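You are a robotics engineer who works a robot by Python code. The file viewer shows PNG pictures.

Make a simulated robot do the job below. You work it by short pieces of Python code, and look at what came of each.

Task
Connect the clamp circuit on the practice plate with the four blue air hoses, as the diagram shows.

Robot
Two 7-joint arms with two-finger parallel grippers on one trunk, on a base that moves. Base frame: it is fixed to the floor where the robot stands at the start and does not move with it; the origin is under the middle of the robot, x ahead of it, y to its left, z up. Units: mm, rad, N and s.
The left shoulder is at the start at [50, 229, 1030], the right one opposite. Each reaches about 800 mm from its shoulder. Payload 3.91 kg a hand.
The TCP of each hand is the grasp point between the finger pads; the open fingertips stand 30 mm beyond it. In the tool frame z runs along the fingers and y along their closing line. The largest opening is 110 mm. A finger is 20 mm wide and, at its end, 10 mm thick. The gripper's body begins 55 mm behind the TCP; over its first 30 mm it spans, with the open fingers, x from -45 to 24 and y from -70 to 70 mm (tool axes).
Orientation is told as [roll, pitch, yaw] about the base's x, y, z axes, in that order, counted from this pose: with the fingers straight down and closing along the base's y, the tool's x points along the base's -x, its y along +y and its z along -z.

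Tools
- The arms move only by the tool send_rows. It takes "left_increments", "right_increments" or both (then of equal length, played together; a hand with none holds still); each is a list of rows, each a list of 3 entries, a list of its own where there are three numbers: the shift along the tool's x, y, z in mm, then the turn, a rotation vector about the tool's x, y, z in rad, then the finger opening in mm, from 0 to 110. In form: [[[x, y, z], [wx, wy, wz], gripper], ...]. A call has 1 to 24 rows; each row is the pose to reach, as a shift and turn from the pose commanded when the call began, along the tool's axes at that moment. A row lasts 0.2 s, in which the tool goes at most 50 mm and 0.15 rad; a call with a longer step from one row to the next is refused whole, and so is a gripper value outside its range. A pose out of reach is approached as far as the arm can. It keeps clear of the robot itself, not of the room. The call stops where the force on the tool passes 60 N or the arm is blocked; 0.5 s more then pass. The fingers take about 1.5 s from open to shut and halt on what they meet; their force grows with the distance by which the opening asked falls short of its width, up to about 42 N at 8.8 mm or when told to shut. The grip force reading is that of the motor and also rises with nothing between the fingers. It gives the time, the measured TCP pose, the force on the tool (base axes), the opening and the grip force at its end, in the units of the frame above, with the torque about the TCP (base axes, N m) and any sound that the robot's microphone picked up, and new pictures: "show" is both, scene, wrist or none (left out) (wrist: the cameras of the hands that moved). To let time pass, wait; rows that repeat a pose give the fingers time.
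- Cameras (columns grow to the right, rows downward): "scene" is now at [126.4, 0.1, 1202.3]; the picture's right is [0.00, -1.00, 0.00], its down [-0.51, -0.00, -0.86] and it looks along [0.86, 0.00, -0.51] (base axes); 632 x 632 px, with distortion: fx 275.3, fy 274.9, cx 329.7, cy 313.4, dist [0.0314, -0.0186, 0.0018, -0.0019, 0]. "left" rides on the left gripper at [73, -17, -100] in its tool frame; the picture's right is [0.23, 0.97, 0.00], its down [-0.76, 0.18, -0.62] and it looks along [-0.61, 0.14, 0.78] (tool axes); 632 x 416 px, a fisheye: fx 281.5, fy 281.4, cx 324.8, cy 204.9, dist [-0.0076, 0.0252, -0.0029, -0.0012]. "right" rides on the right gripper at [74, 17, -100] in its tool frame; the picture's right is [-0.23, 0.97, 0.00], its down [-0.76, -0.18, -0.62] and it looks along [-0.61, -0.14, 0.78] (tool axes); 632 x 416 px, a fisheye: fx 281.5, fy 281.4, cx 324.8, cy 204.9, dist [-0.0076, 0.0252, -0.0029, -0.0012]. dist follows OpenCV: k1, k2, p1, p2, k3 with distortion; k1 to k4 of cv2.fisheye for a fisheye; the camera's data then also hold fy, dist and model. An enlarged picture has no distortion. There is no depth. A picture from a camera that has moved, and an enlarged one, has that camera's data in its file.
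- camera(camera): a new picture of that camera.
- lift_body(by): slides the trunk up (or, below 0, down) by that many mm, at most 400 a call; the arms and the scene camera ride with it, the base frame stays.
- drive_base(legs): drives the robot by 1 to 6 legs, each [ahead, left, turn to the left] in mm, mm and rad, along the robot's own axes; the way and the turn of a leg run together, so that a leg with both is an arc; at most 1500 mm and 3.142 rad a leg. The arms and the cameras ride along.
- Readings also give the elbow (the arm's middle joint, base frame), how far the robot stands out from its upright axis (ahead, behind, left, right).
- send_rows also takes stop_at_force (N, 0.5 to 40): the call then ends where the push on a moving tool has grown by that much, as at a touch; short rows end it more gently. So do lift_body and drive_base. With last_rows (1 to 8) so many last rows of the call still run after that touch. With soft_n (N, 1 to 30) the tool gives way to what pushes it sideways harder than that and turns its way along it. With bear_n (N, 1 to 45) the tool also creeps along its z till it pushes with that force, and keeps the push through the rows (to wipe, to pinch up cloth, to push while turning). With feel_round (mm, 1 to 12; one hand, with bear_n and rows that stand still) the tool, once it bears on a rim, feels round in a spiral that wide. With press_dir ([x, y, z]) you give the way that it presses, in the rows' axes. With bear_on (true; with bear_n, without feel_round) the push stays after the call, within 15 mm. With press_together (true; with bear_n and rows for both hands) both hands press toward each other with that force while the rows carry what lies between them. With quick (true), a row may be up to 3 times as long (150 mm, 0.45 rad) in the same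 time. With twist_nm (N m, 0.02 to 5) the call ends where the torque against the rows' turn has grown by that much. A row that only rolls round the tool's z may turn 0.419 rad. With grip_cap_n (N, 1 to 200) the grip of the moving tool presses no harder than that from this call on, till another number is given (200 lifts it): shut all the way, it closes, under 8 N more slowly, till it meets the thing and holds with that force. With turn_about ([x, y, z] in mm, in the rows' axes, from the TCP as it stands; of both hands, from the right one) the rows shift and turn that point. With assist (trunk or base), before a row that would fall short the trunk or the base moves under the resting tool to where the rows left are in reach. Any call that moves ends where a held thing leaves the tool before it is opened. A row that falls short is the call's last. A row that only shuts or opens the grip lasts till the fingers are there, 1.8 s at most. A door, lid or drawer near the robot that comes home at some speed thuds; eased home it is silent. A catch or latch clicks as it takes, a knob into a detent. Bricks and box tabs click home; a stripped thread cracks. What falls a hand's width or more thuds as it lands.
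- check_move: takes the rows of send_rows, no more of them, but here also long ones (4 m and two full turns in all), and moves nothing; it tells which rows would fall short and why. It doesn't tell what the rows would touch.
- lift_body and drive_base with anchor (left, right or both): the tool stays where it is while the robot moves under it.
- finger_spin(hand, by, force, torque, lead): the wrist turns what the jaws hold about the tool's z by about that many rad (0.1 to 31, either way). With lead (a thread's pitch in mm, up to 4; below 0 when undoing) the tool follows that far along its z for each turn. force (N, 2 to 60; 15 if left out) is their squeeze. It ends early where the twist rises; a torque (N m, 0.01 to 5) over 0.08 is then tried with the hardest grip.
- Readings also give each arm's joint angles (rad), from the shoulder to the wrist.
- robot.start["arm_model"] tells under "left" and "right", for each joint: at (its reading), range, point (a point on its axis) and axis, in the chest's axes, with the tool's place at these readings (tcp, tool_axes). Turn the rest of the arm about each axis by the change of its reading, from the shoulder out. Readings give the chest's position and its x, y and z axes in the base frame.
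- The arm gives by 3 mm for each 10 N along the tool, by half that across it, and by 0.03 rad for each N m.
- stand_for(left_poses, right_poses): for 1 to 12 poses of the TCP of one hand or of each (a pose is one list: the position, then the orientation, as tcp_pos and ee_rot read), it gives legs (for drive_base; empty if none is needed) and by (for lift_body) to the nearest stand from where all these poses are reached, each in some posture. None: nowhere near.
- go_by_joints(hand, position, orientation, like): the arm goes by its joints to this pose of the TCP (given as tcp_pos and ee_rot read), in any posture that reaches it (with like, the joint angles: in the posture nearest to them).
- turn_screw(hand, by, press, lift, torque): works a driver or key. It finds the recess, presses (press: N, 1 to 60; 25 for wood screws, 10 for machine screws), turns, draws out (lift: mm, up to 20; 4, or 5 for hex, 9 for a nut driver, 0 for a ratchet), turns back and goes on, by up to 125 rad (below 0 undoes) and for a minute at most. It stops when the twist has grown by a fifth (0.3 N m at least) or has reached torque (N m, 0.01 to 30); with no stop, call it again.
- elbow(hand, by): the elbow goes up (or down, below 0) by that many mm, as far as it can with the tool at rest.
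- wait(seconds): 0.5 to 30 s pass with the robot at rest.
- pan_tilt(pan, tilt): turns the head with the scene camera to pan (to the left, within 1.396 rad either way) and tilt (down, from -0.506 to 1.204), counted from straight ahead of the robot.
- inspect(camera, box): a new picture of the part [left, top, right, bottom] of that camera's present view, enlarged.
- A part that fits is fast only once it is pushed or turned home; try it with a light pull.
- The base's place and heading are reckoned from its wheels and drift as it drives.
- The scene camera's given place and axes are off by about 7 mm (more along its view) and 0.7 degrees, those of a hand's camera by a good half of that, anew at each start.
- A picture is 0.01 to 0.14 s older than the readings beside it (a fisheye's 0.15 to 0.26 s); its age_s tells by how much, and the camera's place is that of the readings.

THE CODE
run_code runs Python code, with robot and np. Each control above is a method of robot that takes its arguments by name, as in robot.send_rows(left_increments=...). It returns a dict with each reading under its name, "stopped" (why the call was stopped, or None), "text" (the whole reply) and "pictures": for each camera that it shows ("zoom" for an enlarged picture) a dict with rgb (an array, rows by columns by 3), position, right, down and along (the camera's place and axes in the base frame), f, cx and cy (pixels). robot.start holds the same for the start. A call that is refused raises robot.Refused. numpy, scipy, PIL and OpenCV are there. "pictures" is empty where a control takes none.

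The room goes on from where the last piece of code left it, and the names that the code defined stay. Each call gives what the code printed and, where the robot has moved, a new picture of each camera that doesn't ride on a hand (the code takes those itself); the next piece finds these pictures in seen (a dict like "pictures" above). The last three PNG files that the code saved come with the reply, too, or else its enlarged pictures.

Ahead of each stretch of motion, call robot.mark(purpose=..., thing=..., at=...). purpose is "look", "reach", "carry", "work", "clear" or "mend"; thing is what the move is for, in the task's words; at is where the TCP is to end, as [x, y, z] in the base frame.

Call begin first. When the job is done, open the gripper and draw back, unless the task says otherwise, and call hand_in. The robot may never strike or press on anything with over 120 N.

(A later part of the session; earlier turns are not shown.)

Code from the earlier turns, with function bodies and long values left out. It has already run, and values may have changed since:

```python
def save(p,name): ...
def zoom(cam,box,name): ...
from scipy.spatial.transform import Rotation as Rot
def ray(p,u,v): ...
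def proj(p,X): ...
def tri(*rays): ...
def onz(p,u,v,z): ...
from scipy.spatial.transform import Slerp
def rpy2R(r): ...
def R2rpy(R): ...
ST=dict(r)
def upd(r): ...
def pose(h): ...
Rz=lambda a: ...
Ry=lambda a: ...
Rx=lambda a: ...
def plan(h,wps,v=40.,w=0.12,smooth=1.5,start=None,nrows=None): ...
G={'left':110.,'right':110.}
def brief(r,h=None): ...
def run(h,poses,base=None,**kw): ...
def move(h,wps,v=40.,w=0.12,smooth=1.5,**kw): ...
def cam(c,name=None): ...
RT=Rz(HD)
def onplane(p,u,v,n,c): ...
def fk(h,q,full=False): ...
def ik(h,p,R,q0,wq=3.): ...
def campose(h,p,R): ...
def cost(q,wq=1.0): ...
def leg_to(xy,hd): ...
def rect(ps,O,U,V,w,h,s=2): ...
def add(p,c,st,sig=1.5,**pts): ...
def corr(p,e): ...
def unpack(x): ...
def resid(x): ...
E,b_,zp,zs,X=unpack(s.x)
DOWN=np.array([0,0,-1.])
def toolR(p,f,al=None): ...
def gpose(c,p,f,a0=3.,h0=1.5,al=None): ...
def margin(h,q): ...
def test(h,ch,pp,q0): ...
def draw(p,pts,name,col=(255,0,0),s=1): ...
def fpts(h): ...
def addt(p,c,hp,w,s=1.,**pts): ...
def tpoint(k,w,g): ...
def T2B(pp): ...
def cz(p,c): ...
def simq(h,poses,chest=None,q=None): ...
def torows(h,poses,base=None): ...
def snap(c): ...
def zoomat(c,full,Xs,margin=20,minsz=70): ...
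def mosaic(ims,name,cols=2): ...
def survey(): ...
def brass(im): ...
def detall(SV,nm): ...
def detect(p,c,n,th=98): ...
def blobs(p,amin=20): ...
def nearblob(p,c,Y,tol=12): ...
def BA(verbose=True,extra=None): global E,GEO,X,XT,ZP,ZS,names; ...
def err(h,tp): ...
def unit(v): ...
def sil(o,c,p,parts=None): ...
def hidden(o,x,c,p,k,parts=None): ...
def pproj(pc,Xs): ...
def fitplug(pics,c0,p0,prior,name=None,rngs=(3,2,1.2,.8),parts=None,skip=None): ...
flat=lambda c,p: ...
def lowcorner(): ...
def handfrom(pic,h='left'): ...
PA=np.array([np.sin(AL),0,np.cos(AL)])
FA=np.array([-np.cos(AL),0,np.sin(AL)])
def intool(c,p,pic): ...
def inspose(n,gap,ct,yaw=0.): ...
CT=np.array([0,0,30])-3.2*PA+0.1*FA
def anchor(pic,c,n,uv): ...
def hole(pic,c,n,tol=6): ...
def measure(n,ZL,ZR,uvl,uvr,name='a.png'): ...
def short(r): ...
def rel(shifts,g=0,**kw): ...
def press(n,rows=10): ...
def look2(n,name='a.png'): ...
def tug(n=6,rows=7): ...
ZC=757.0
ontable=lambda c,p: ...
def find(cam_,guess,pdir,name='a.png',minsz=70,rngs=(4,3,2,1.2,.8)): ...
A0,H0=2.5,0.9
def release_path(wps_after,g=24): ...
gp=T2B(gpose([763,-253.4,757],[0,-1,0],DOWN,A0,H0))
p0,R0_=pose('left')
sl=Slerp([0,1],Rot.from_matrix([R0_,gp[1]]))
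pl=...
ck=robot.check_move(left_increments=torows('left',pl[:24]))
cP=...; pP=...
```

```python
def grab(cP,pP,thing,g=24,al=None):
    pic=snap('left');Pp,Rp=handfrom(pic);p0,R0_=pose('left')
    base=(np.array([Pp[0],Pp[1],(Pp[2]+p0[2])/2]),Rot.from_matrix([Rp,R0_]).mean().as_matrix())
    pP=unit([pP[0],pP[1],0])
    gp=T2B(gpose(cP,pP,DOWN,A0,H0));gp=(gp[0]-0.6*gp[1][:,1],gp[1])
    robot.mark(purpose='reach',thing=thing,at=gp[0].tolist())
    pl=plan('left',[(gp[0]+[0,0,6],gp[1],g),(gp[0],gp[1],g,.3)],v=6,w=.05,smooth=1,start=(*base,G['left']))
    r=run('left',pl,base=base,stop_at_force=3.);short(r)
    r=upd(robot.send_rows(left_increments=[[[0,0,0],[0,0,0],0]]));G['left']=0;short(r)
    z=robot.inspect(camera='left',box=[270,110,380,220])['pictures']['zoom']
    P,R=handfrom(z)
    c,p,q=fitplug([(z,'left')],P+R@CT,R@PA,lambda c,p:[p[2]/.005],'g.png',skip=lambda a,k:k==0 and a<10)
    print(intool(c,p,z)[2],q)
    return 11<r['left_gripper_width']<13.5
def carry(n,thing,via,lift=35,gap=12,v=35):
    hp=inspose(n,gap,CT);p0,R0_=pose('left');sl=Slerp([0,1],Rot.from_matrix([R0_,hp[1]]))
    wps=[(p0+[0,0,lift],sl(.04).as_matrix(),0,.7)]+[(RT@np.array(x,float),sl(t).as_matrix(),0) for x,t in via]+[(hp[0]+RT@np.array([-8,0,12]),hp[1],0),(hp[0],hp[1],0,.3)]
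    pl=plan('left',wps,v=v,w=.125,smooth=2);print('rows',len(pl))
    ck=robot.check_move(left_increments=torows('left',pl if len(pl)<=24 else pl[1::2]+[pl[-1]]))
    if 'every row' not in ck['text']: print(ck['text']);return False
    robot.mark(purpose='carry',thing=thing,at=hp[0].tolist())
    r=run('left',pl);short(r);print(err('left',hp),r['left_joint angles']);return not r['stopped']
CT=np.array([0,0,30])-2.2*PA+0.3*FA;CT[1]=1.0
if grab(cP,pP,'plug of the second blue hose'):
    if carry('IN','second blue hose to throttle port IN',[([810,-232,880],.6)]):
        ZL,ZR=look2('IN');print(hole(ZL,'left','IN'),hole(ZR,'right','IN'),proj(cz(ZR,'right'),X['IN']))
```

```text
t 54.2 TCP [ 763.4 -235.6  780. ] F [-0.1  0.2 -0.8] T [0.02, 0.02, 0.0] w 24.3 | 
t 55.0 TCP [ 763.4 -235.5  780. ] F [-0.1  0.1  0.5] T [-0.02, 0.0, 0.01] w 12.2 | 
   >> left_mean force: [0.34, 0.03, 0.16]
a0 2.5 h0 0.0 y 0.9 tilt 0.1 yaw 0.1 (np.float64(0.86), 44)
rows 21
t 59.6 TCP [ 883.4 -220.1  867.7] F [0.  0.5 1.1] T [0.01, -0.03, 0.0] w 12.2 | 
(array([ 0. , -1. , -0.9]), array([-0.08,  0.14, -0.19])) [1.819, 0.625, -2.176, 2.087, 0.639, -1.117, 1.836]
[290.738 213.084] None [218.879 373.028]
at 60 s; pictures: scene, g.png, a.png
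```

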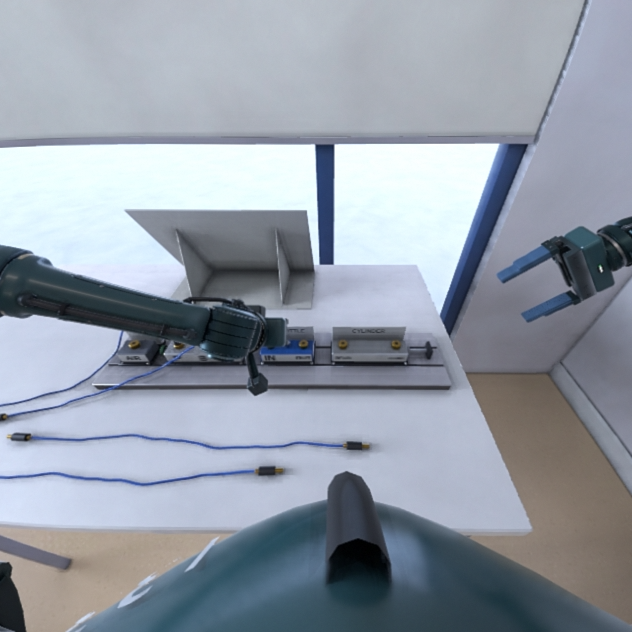

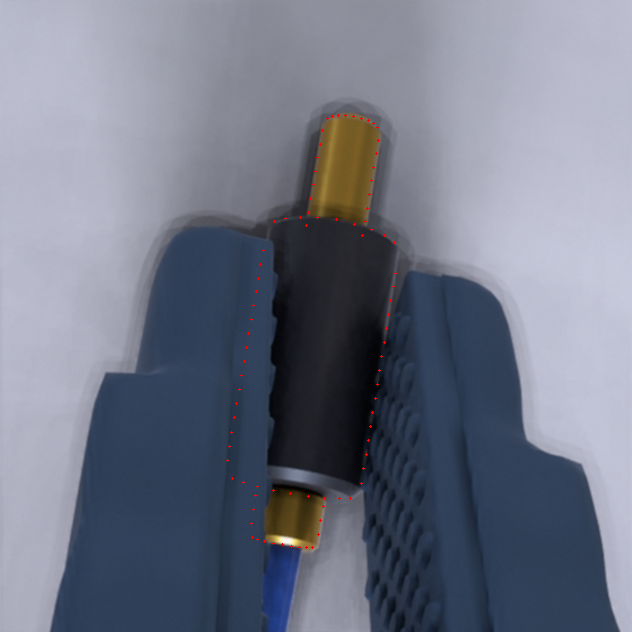

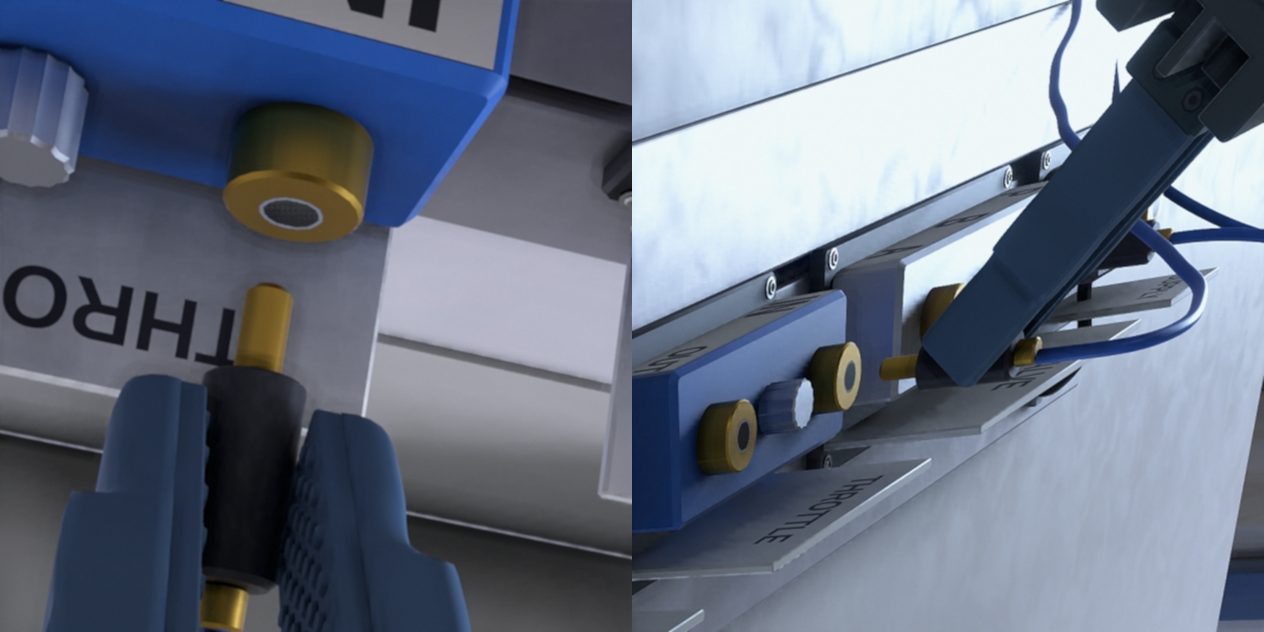

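```python
c,p,tip=measure('IN',ZL,ZR,(291.3,213.3),(217.5,376))
```

```text
shifts [ 0.4 -0.4  0.7] [-0.7  0.3  0.3]
tip-hole [-0.67 -1.02 11.63] dir deg [-0.5  1.8] (np.float64(0.77), 82) a0 2.6 h0 -0.9 y 0.2 tilt 0.3 yaw 1.9
at 60 s; pictures: a.png
```

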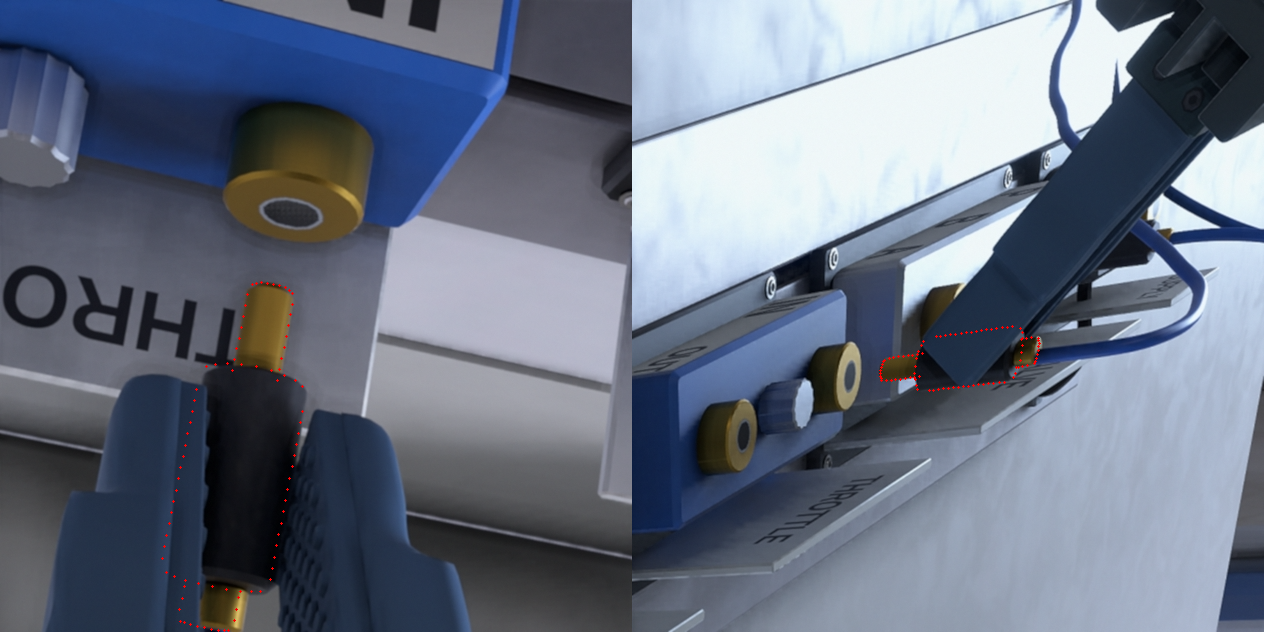

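```python
def insert(n,tip,thing,bx=-0.6):
    d=-(RT.T@(tip-X[n]));d[0]+=bx;gap=-d[2]
    p0=pose('left')[0]
    robot.mark(purpose='work',thing=thing,at=(p0+RT@d-[0,0,11]).tolist())
    zs=[-gap*.35,-gap*.7,-gap+1.2]+[-gap-x for x in(.3,1.8,3.3,4.8,6,7)]
    r=rel([[d[0],d[1],z] for z in zs],stop_at_force=12);short(r)
    depth=p0[2]-pose('left')[0][2]-gap;print('depth',round(depth,1))
    if depth<3.5: return False
    r=press(28,9);snapd='snap' in r['text'];zA=pose('left')[0][2]
    if not snapd: return False
    r=tug();print('rise',round(pose('left')[0][2]-zA,1))
    return r['left_wrist_force'][2]<-3.5
ok=insert('IN',tip,'second blue hose into throttle port IN');print(ok)
ZL,ZR=look2('IN')
```

```text
t 61.6 TCP [ 882.2 -218.8  852.1] F [-3.8 -0.2  5.6] T [-0.03, -0.01, -0.02] w 12.2 | 
depth 4.0
t 63.7 TCP [ 881.8 -218.4  842.4] F [-6.9  1.  26.1] T [0.18, -0.44, 0.02] w 12.2 | 
   >> left_mean force: [-6.69, 0.2, 19.83]
   >> heard: snap
t 65.3 TCP [ 884.3 -218.4  843. ] F [-0.7 -3.  -6. ] T [-0.13, 0.06, -0.07] w 12.2 | 
   >> left_mean force: [-2.1, -2.17, 0.39]
rise 0.6
True
at 65 s; pictures: scene, a.png
```

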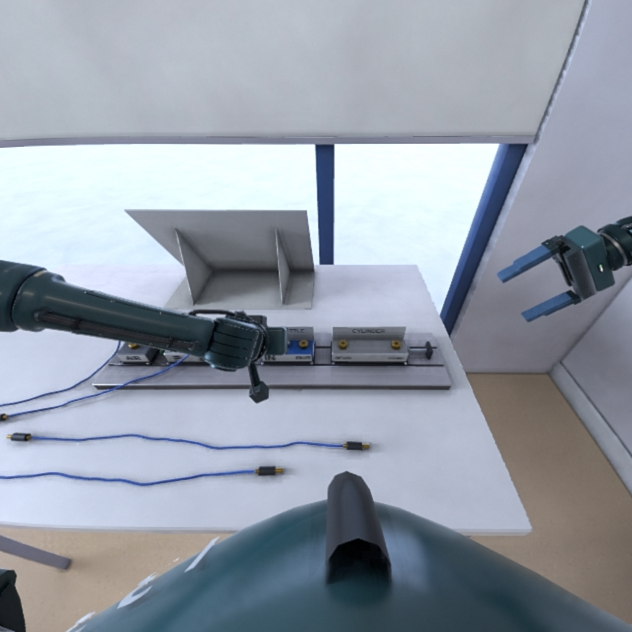

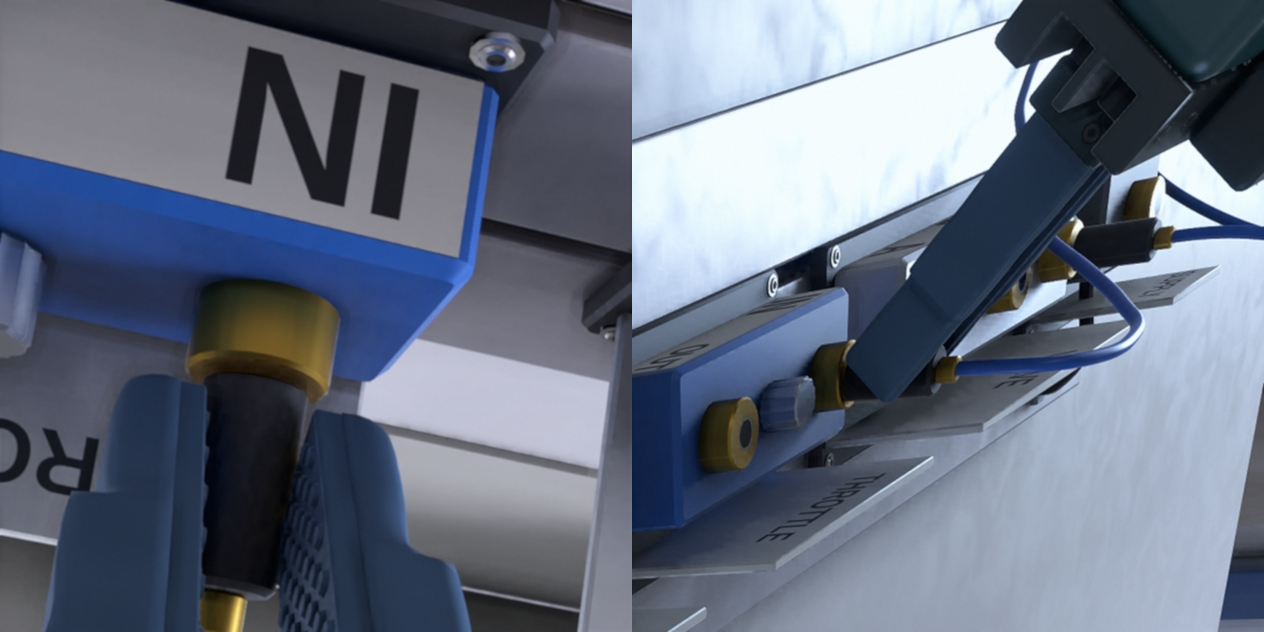

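```python
def goto_plug(cP,pP,via,thing,frm,g=24,go=22,hi=50,lo=25):
    gp=T2B(gpose(cP,unit([pP[0],pP[1],0]),DOWN,A0,H0))
    p0,R0_=pose('left');sl=Slerp([0,1],Rot.from_matrix([R0_,gp[1]]))
    pl=release_path([(RT@np.array(x,float),sl(t).as_matrix(),go) for x,t in via]+[(gp[0]+[0,0,hi],gp[1],g if abs(g-go)>=3 else go),(gp[0]+[0,0,lo],gp[1],g if abs(g-go)>=3 else go,.6)],g=go);print('rows',len(pl))
    ck=robot.check_move(left_increments=torows('left',pl if len(pl)<=24 else pl[1::2]+[pl[-1]]))
    if 'every row' not in ck['text']: print(ck['text']);return False
    robot.mark(purpose='clear',thing=frm,at=(p0-45*R0_[:,2]).tolist())
    r=run('left',pl[:1]);short(r)
    robot.mark(purpose='reach',thing=thing,at=gp[0].tolist())
    r=run('left',pl[1:]);short(r);print(err('left',pl[-1]),r['left_joint angles'],'elbow',(RT.T@np.array(r['left_elbow'])).round())
    return not r['stopped']
cP,pP=find('scene',[710.6,-392,757],[0,-1,0],'s.png')
if goto_plug(cP,pP,[([765,-305,880],.6)],'plug of the third blue hose','plug in throttle port IN',g=23,go=23):
    cP,pP=find('left',cP,pP,minsz=110)
```

```text
scene plug [ 710.8 -392.6  757. ] [-0.006 -0.999 -0.043] (np.float64(0.63), 87)
rows 22
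t 66.4 TCP [ 884.4 -218.4  843.1] F [-0.4  0.1 -0.4] T [-0.03, -0.03, -0.01] w 23.3 | 
   >> left_mean force: [-0.04, -0.34, -0.25]
t 71.0 TCP [ 712.2 -372.4  806. ] F [ 0.7  0.  -0.6] T [0.0, -0.01, -0.02] w 23.3 | 
(array([1.3, 1.5, 1.9]), array([ 0.31, -0.17, -0.1 ])) [1.239, 0.688, -1.745, 2.114, 1.246, -0.609, 2.993] elbow [ 672.   52. 1006.]
left plug [ 710.1 -391.9  756.9] [-0.026 -1.    -0.   ] (np.float64(0.74), 86)
at 71 s; pictures: scene, s.png, a.png
```

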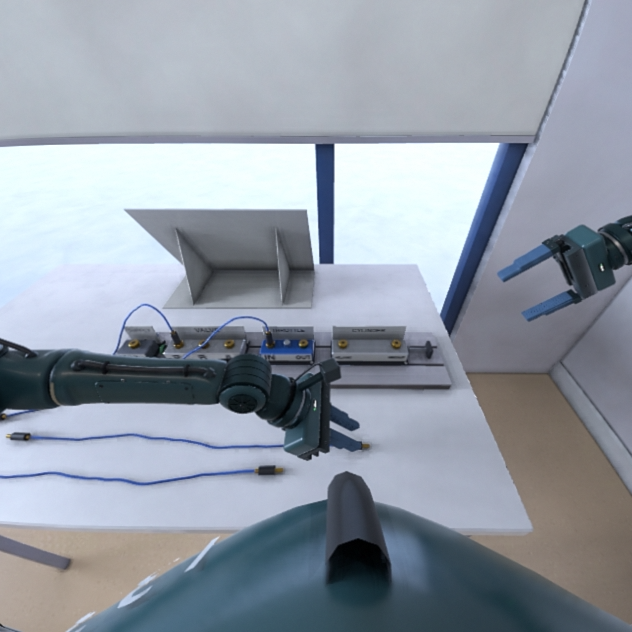

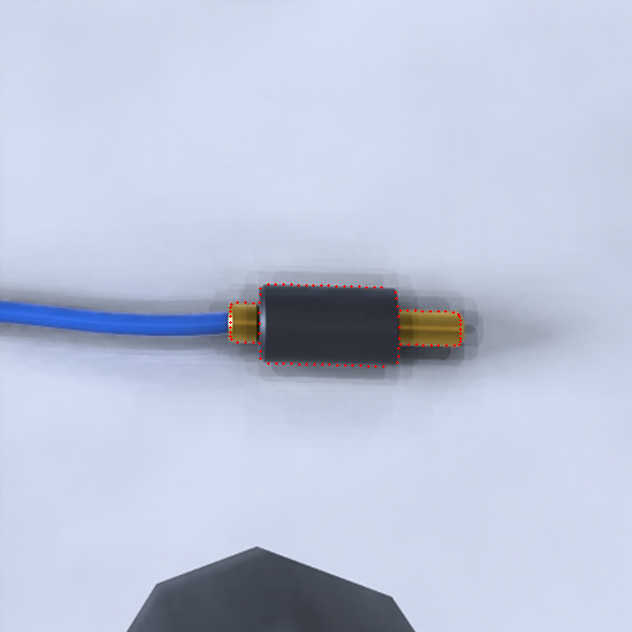

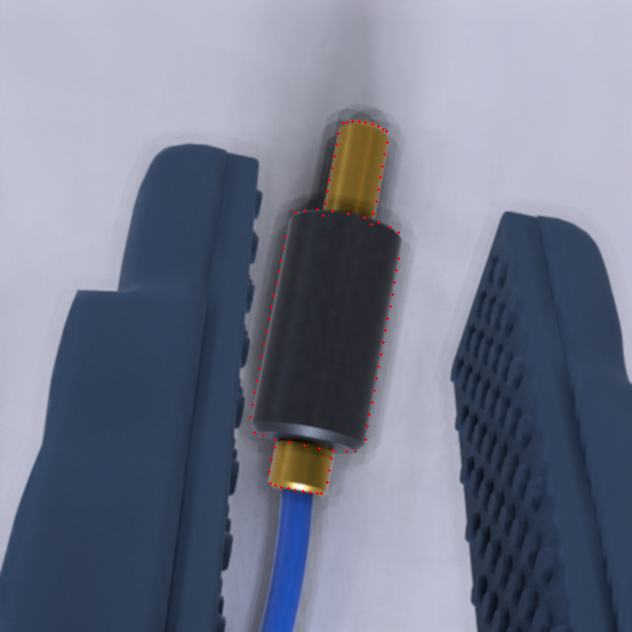

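```python
gp=T2B(gpose(cP,unit([pP[0],pP[1],0]),DOWN,A0,H0))
ck=robot.check_move(left_increments=torows('left',[(*gp,23)]));print(ck['text'])
A0=2.0
if 'every row' in ck['text'] and grab(cP,pP,'plug of the third blue hose',g=23):
    if carry('REAR','third blue hose to cylinder port REAR',[([790,-380,880],.6)]):
        ZL,ZR=look2('REAR');print(hole(ZL,'left','REAR'),hole(ZR,'right','REAR'),proj(cz(ZR,'right'),X['REAR']))
```

```text
every row is in reach
t 73.0 TCP [ 711.9 -373.2  780.7] F [-0.2  0.7  0.3] T [-0.03, 0.03, 0.02] w 23.3 | 
t 73.5 TCP [ 712.1 -373.4  780.8] F [0.8 0.  0.3] T [-0.05, -0.04, 0.0] w 11.9 | 
   >> left_mean force: [-0.36, 0.11, 0.16]
a0 1.7 h0 1.4 y 0.8 tilt -0.3 yaw -0.3 (np.float64(0.84), 49)
rows 21
t 78.2 TCP [ 883.4 -377.6  867.2] F [-0.4 -0.  -0.5] T [-0.02, -0.02, -0.01] w 12.0 | 
(array([ 0.2, -0.4, -1.4]), array([-0.04,  0.02,  0.08])) [1.801, 0.091, -2.108, 1.792, 0.853, -1.215, 1.997]
[285.044 206.787] [212.047 359.198] [208.934 360.113]
at 78 s; pictures: scene, g.png, a.png
```

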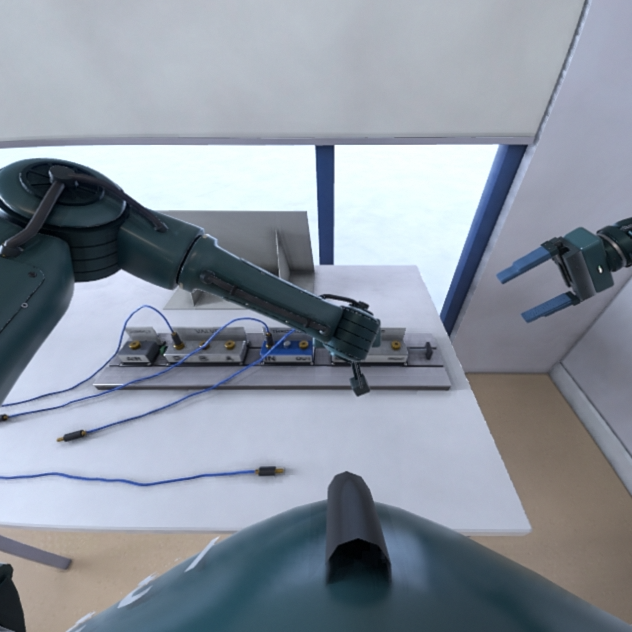

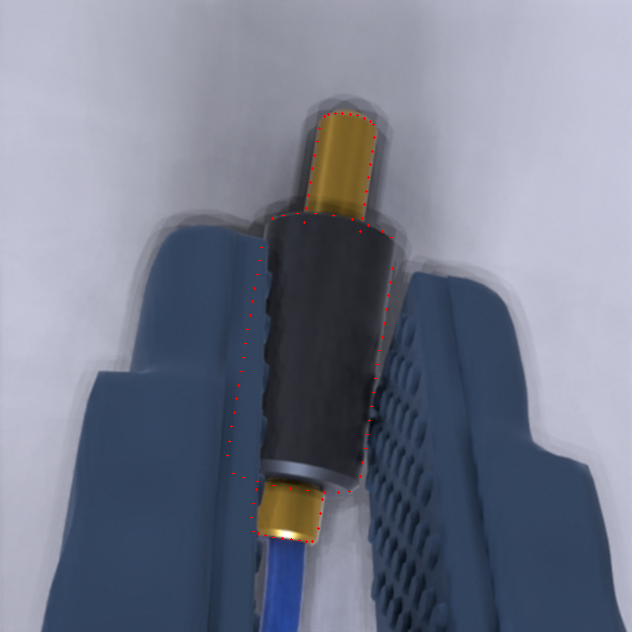

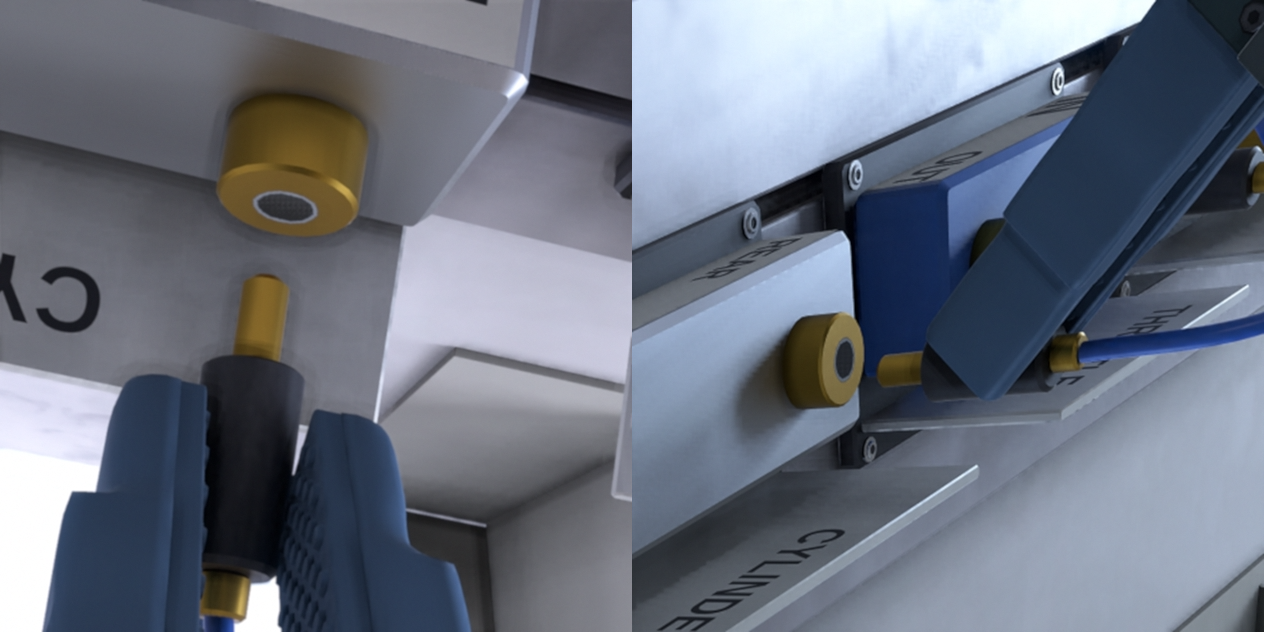

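```python
c,p,tip=measure('REAR',ZL,ZR,(285.5,207),(212,358.5))
```

```text
shifts [ 1.1 -1.1  1.9] [ 0.2 -0.4 -0.6]
tip-hole [ 2.91 -0.48 10.03] dir deg [ 0.8 -1.2] (np.float64(0.69), 91) a0 0.9 h0 1.2 y 1.0 tilt -0.9 yaw -1.2
at 78 s; pictures: a.png
```

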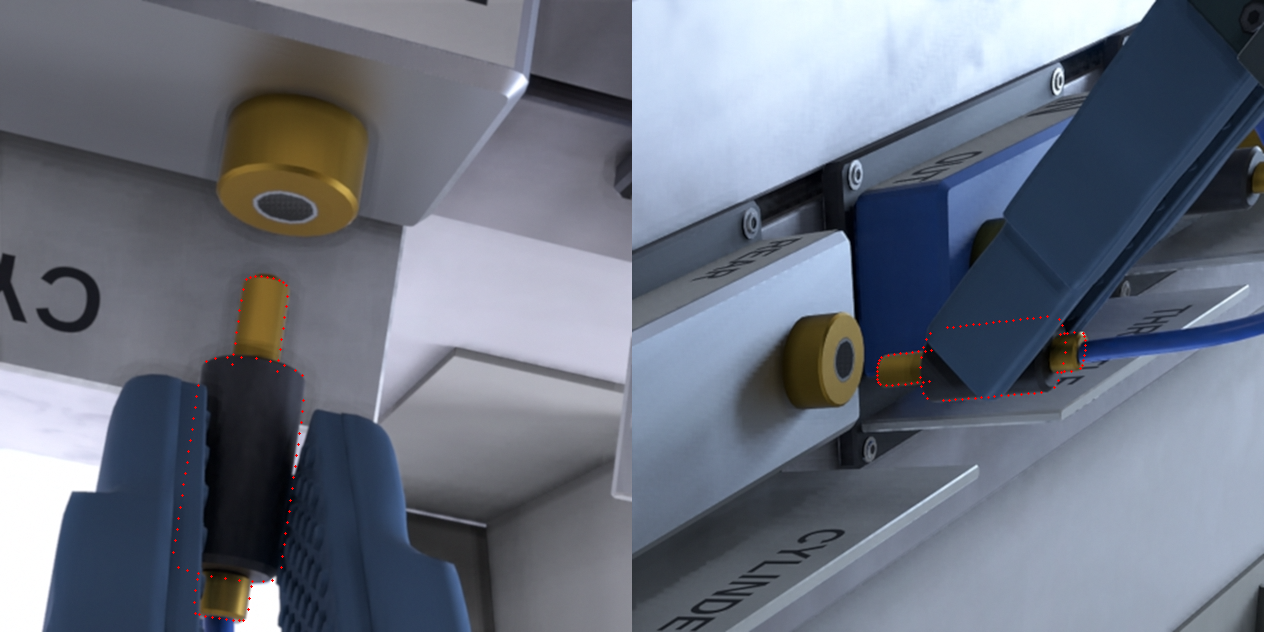

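```python
ok=insert('REAR',tip,'third blue hose into cylinder port REAR',bx=-0.3);print(ok)
ZL,ZR=look2('REAR')
```

```text
t 80.3 TCP [ 879.7 -377.4  852.5] F [1.4 3.  4.8] T [0.13, -0.12, 0.08] w 12.0 | 
depth 4.7
t 82.3 TCP [ 879.1 -376.4  844.9] F [-1.9  4.7 26.2] T [0.37, -0.45, 0.13] w 12.0 | 
   >> left_mean force: [-2.76, 3.75, 21.11]
   >> heard: snap
t 84.0 TCP [ 881.1 -377.5  846.8] F [ 4.7  0.7 -5.5] T [0.03, -0.03, 0.01] w 12.0 | 
   >> left_mean force: [2.15, 2.03, 0.39]
rise 1.9
True
at 84 s; pictures: scene, a.png
```

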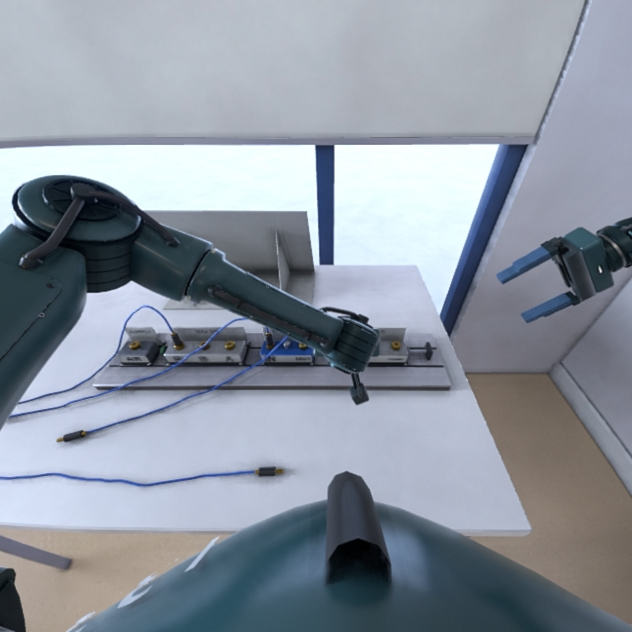

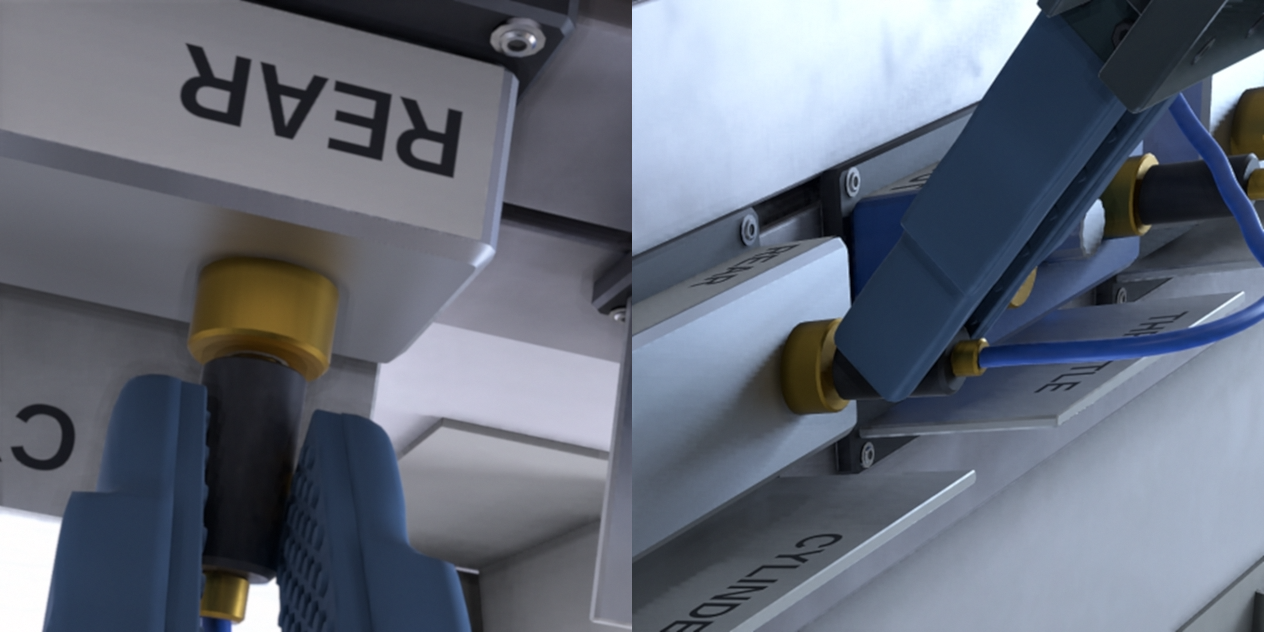

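```python
print(RT.T@onz(cz(seen['scene'],'scene'),74,435,757),RT.T@onz(cz(seen['scene'],'scene'),58,440,757))
chT=RT.T@np.array(ST['chest position']);print(chT)
for ch in[chT,chT+[0,0,60],chT+[0,-80,0]]:
  for c_,ang,al in[([725,100,757],15,45),([690,5,757],10,45),([690,5,757],22,45),([690,5,757],22,52)]:
    q0_=np.array([1.5,1.1,-2.0,2.2,.9,-1.8,-.3])
    a=np.radians(ang);q,e,el=test('left',ch,gpose(c_,[-np.sin(a),np.cos(a),0],DOWN,al=np.radians(al)),q0_);print(ch.round(),c_,ang,al,q.round(2),round(e,1),el.round())
```

```text
[731.982 117.957 757.   ] [722.634 140.828 757.   ]
[ 384.165 -359.414 1096.   ]
[ 384. -359. 1096.] [725, 100, 757] 15 45 [ 1.44  1.11 -2.03  1.91  0.99 -1.78 -0.38] 0.0 [ 585.  139. 1067.]
[ 384. -359. 1096.] [690, 5, 757] 10 45 [ 1.37  0.94 -2.01  2.11  1.05 -1.92 -0.09] 0.0 [ 627.  109. 1048.]
[ 384. -359. 1096.] [690, 5, 757] 22 45 [ 1.36  0.93 -1.96  2.01  1.2  -1.92  0.  ] 0.0 [ 629.  106. 1047.]
[ 384. -359. 1096.] [690, 5, 757] 22 52 [ 1.39  1.01 -1.95  2.07  1.19 -1.83 -0.04] 0.0 [ 610.  123. 1057.]
[ 384. -359. 1156.] [725, 100, 757] 15 45 [ 1.31  1.02 -2.06  1.77  0.95 -1.66 -0.32] 0.0 [ 603.  124. 1101.]
[ 384. -359. 1156.] [690, 5, 757] 10 45 [ 1.24  0.86 -2.04  1.96  0.97 -1.81 -0.08] 0.0 [ 635.   93. 1078.]
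[ 384. -359. 1156.] [690, 5, 757] 22 45 [ 1.23  0.85 -1.98  1.87  1.11 -1.81  0.  ] 0.0 [ 637.   91. 1077.]
[ 384. -359. 1156.] [690, 5, 757] 22 52 [ 1.26  0.94 -1.98  1.94  1.1  -1.71 -0.03] 0.0 [ 620.  109. 1089.]
[ 384. -439. 1096.] [725, 100, 757] 15 45 [ 1.47  1.26 -2.06  1.8   0.91 -1.65 -0.59] 0.0 [ 545.   79. 1076.]
[ 384. -439. 1096.] [690, 5, 757] 10 45 [ 1.43  1.17 -2.07  2.09  0.91 -1.81 -0.32] 0.0 [ 569.   68. 1067.]
[ 384. -439. 1096.] [690, 5, 757] 22 45 [ 1.42  1.13 -2.02  1.97  1.07 -1.83 -0.22] 0.0 [ 579.   62. 1065.]
[ 384. -439. 1096.] [690, 5, 757] 22 52 [ 1.45  1.22 -2.    2.02  1.08 -1.74 -0.28] 0.0 [ 556.   74. 1072.]
at 84 s; pictures: none, as the robot has not moved
```

```python
cP,pP=find('scene',[669.6,-245.3,757],[0.07,-1,0],'s.png')
if goto_plug(cP,pP,[([745,-310,885],.55)],'plug of the fourth blue hose','plug in cylinder port REAR',g=24,go=24):
    cP,pP=find('left',cP,pP,minsz=110)
    save(zoomat('right',snap('right'),[X['REAR']+[0,0,15],X['IN']+[0,0,15]],minsz=70),'b.png')
```

```text
scene plug [ 670.3 -246.   757. ] [ 0.028 -1.     0.   ] (np.float64(0.67), 89)
rows 23
t 85.2 TCP [ 881.  -377.6  847.2] F [-0.2 -1.2 -0.1] T [0.01, 0.0, 0.0] w 24.4 | 
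   >> left_mean force: [0.22, 0.17, -0.74]
t 89.9 TCP [ 668.4 -226.6  806.3] F [ 0.3  0.9 -0.2] T [0.06, -0.04, -0.02] w 24.4 | 
(array([-1.4,  0.2,  2.2]), array([-0.16,  0.24,  0.09])) [1.236, 1.244, -1.855, 2.309, 1.599, -0.529, 2.405] elbow [ 543.  157. 1054.]
left plug [ 669.8 -246.4  752.9] [ 0.029 -1.    -0.   ] (np.float64(0.69), 85)
at 90 s; pictures: scene, s.png, a.png, b.png
```

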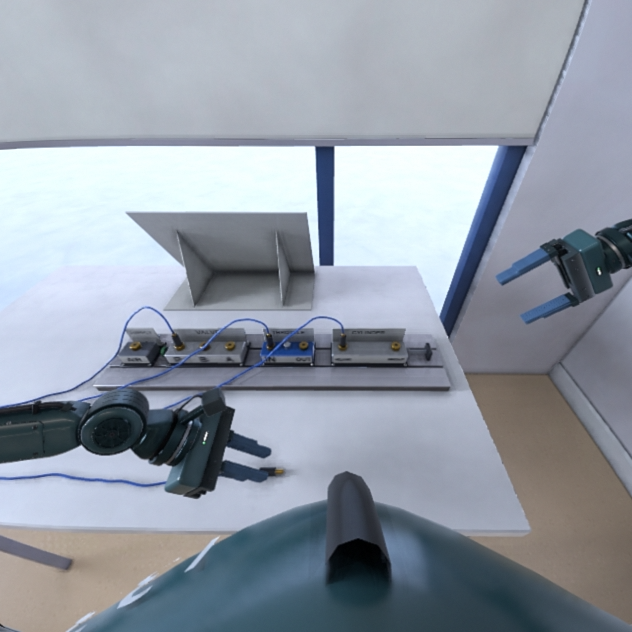

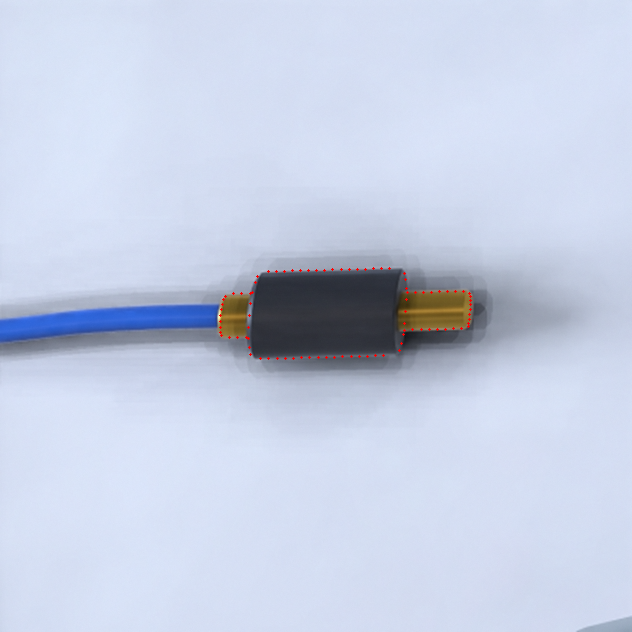

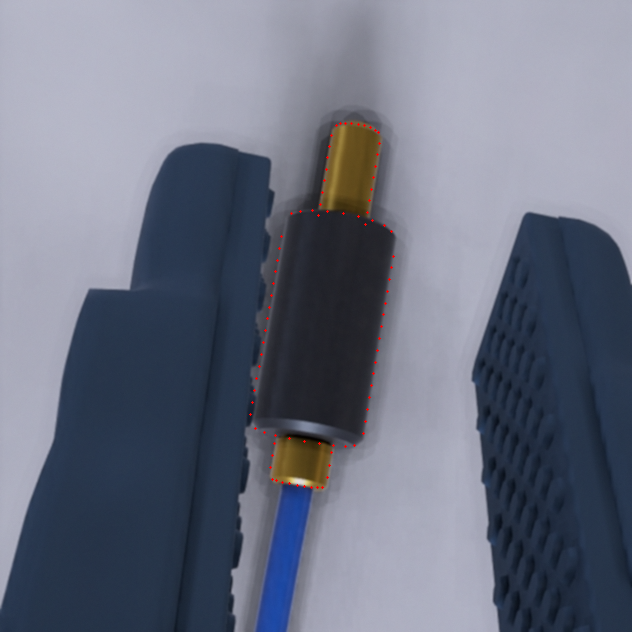

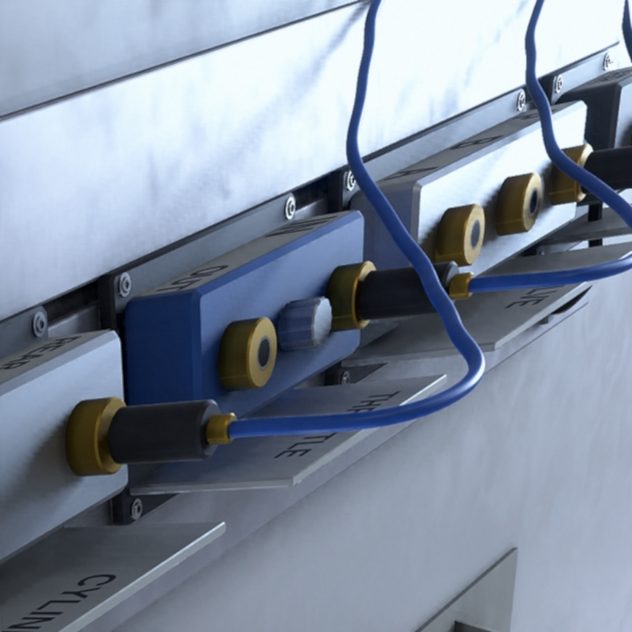

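```python
print(RT.T@handfrom(snap('left'))[0],RT.T@pose('left')[0])
cP[2]=756.2
if grab(cP,pP,'plug of the fourth blue hose',g=24):
    if carry('FRONT','fourth blue hose to cylinder port FRONT',[([715,-400,850],.35),([800,-470,880],.72)]):
        ZL,ZR=look2('FRONT');ul,ur=hole(ZL,'left','FRONT'),hole(ZR,'right','FRONT');print(ul,ur)
        if ul is not None and ur is not None: c,p,tip=measure('FRONT',ZL,ZR,ul,ur)
```

```text
[ 669.204 -225.782  805.677] [ 668.39  -226.566  806.3  ]
t 91.9 TCP [ 669.3 -228.9  780. ] F [-1.  -0.3  0.4] T [-0.01, -0.01, -0.01] w 24.4 | 
t 92.7 TCP [ 669.3 -228.8  779.9] F [-0.5 -0.4  0.8] T [-0.02, -0.01, -0.01] w 12.3 | 
   >> left_mean force: [0.11, 0.26, 0.16]
a0 3.6 h0 0.2 y 0.8 tilt -0.1 yaw 0.0 (np.float64(0.77), 43)
rows 21
t 97.2 TCP [ 882. -495.  868.] F [ 0.2  0.1 -0.1] T [-0.01, -0.01, 0.0] w 12.3 | 
(array([-0.8, -1.8, -0.6]), array([-0.08,  0.31, -0.13])) [1.726, -0.25, -2.042, 1.41, 0.984, -1.234, 1.908]
[285.222 211.873] [206.759 346.635]
shifts [ 1.2 -0.8  2.2] [-0.1 -0.3 -0.3]
tip-hole [ 1.25 -0.41 12.54] dir deg [-0.8 -1.9] (np.float64(0.76), 70) a0 3.3 h0 1.6 y 1.7 tilt 0.5 yaw -1.9
at 97 s; pictures: scene, g.png, a.png
```

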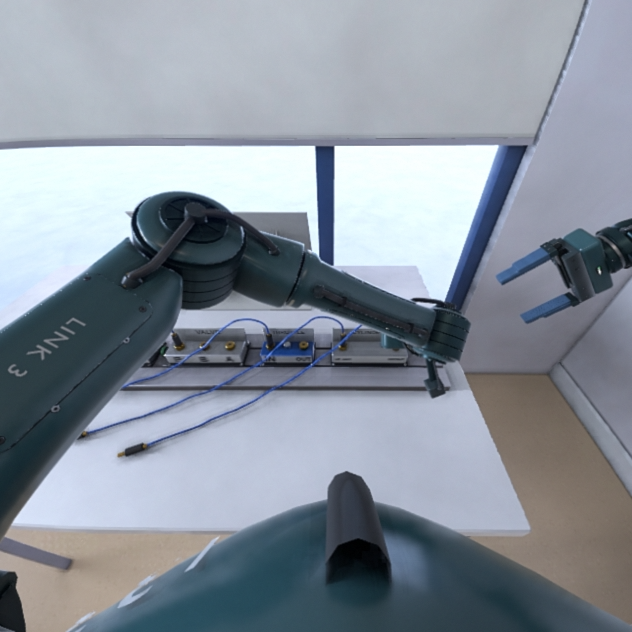

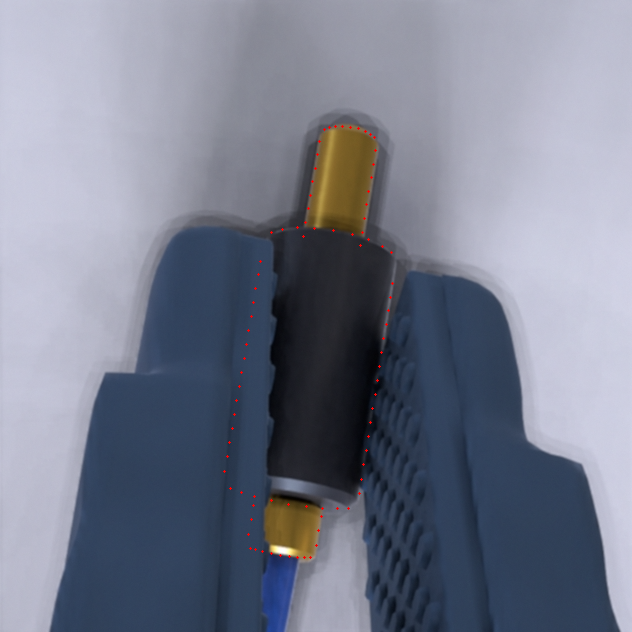

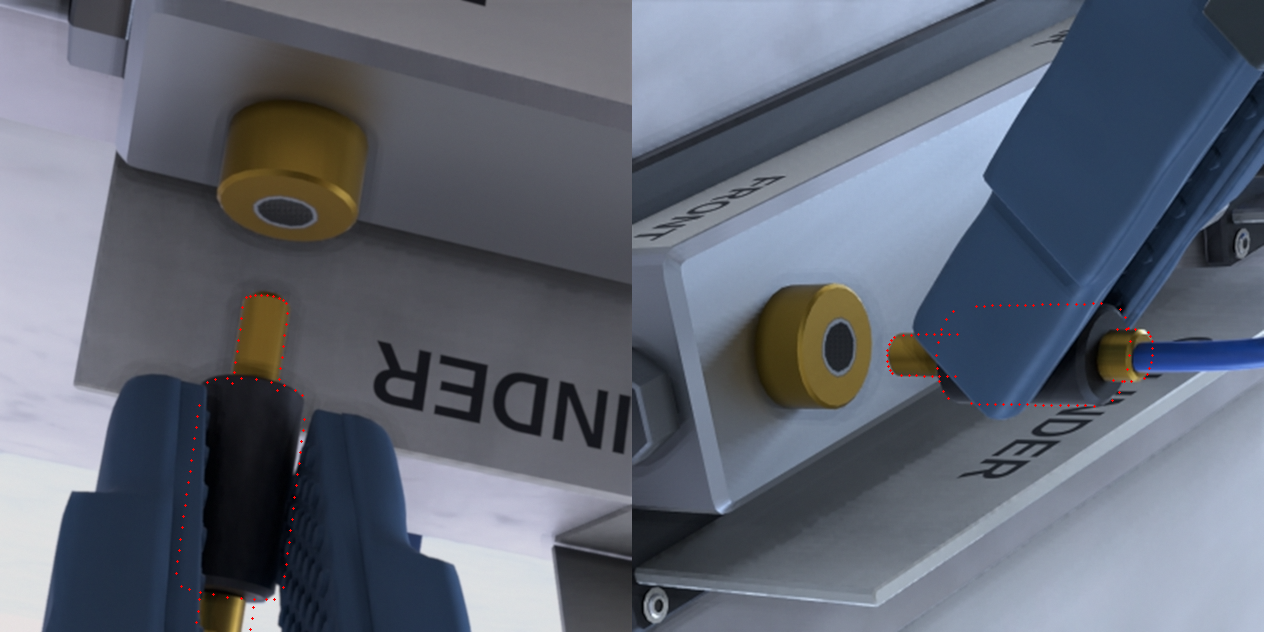

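```python
ok=insert('FRONT',tip,'fourth blue hose into cylinder port FRONT',bx=0.);print(ok)
ZL,ZR=look2('FRONT')
SS=zoom('scene',[0,300,260,500],'s.png')
```

```text
t 99.4 TCP [ 881.7 -491.4  850.2] F [-2.8 -0.2  5.1] T [-0.01, 0.0, 0.01] w 12.3 | 
depth 5.3
t 101.4 TCP [ 881.3 -492.4  842.5] F [-5.8  3.6 27.7] T [0.1, -0.42, 0.05] w 12.3 | 
   >> left_mean force: [-5.55, 0.44, 20.92]
   >> heard: snap
t 103.0 TCP [ 881.8 -492.2  844.5] F [-2.7 -3.1 -7.6] T [-0.13, 0.18, -0.04] w 12.3 | 
   >> left_mean force: [-1.57, -1.7, -0.22]
rise 2.0
True
at 103 s; pictures: scene, a.png, s.png
```

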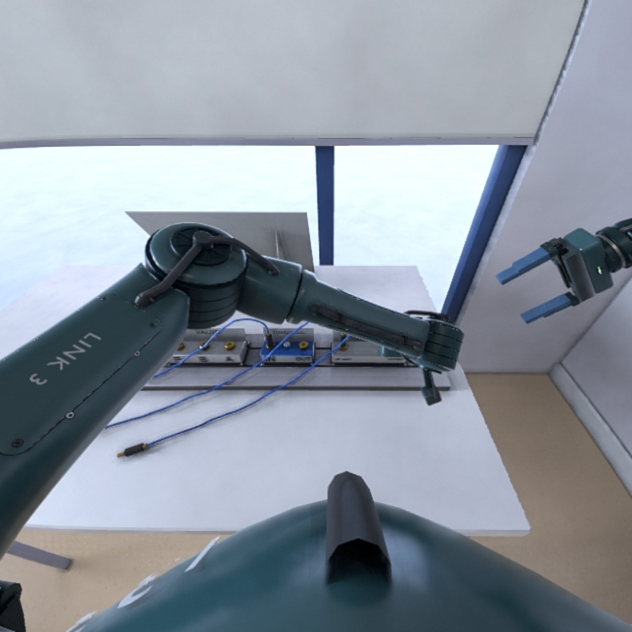

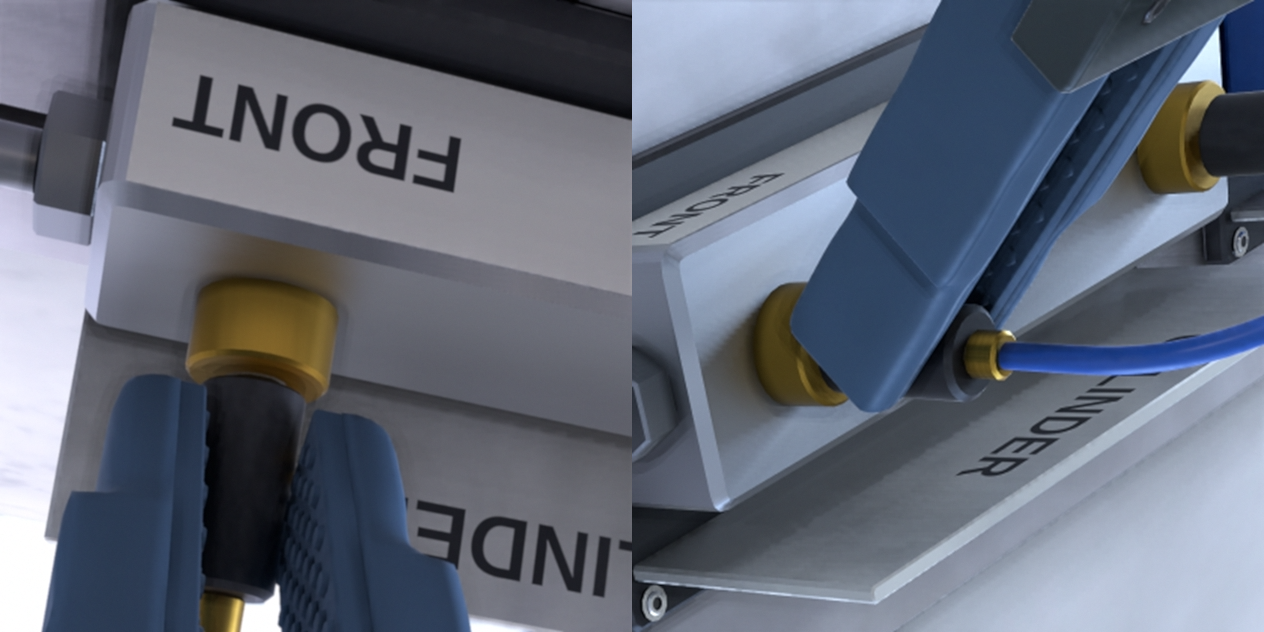

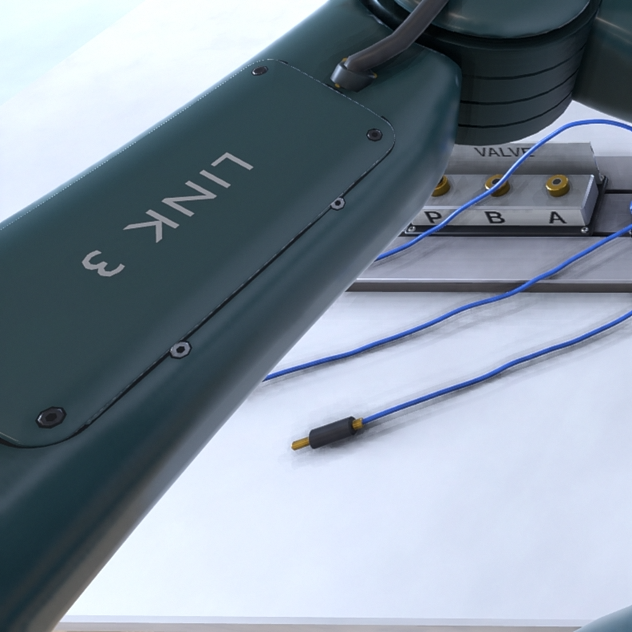

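```python
def release_path(wps_after,g=24,back=None):
    back=back or BACK
    p0,R0_=pose('left');z=R0_[:,2]
    p1=p0+[0,0,-1.]
    pl=plan('left',[(p1-30*z,R0_,g,.7),(p1-back*z,R0_,g)]+wps_after,v=45,w=.14,smooth=2,start=(p1,R0_,g))
    return [(p0,R0_,g)]+pl
BACK=85
cP=np.array([732,118,757.]);pP=unit([-.38,.92,0])
if goto_plug(cP,pP,[([770,-300,940],.3),([745,-20,890],.8)],'free plug of the third blue hose','plug in cylinder port FRONT',g=24,go=24,hi=55,lo=32):
    save(snap('left'),'l.png')
    cP,pP=find('left',cP,pP,minsz=110,rngs=(6,5,4,3,2,1.2,.8))
```

```text
rows 21
t 104.5 TCP [ 882.2 -492.   844.8] F [ 0.1 -0.2 -0.5] T [0.04, -0.02, 0.01] w 24.3 | 
   >> left_mean force: [-0.1, -0.12, -0.58]
t 108.9 TCP [736.1  99.9 811.9] F [ 0.3 -0.1  0.5] T [-0.01, -0.04, 0.02] w 24.3 | 
(array([-3.2, -0.3,  0.8]), array([ 0.26, -0.82,  0.25])) [1.703, 1.086, -2.255, 1.847, 1.168, -1.742, -0.34] elbow [ 590.  137. 1105.]
left plug [730.6 117.8 758.6] [-0.323  0.946 -0.   ] (np.float64(0.71), 84)
at 109 s; pictures: scene, l.png, a.png
```

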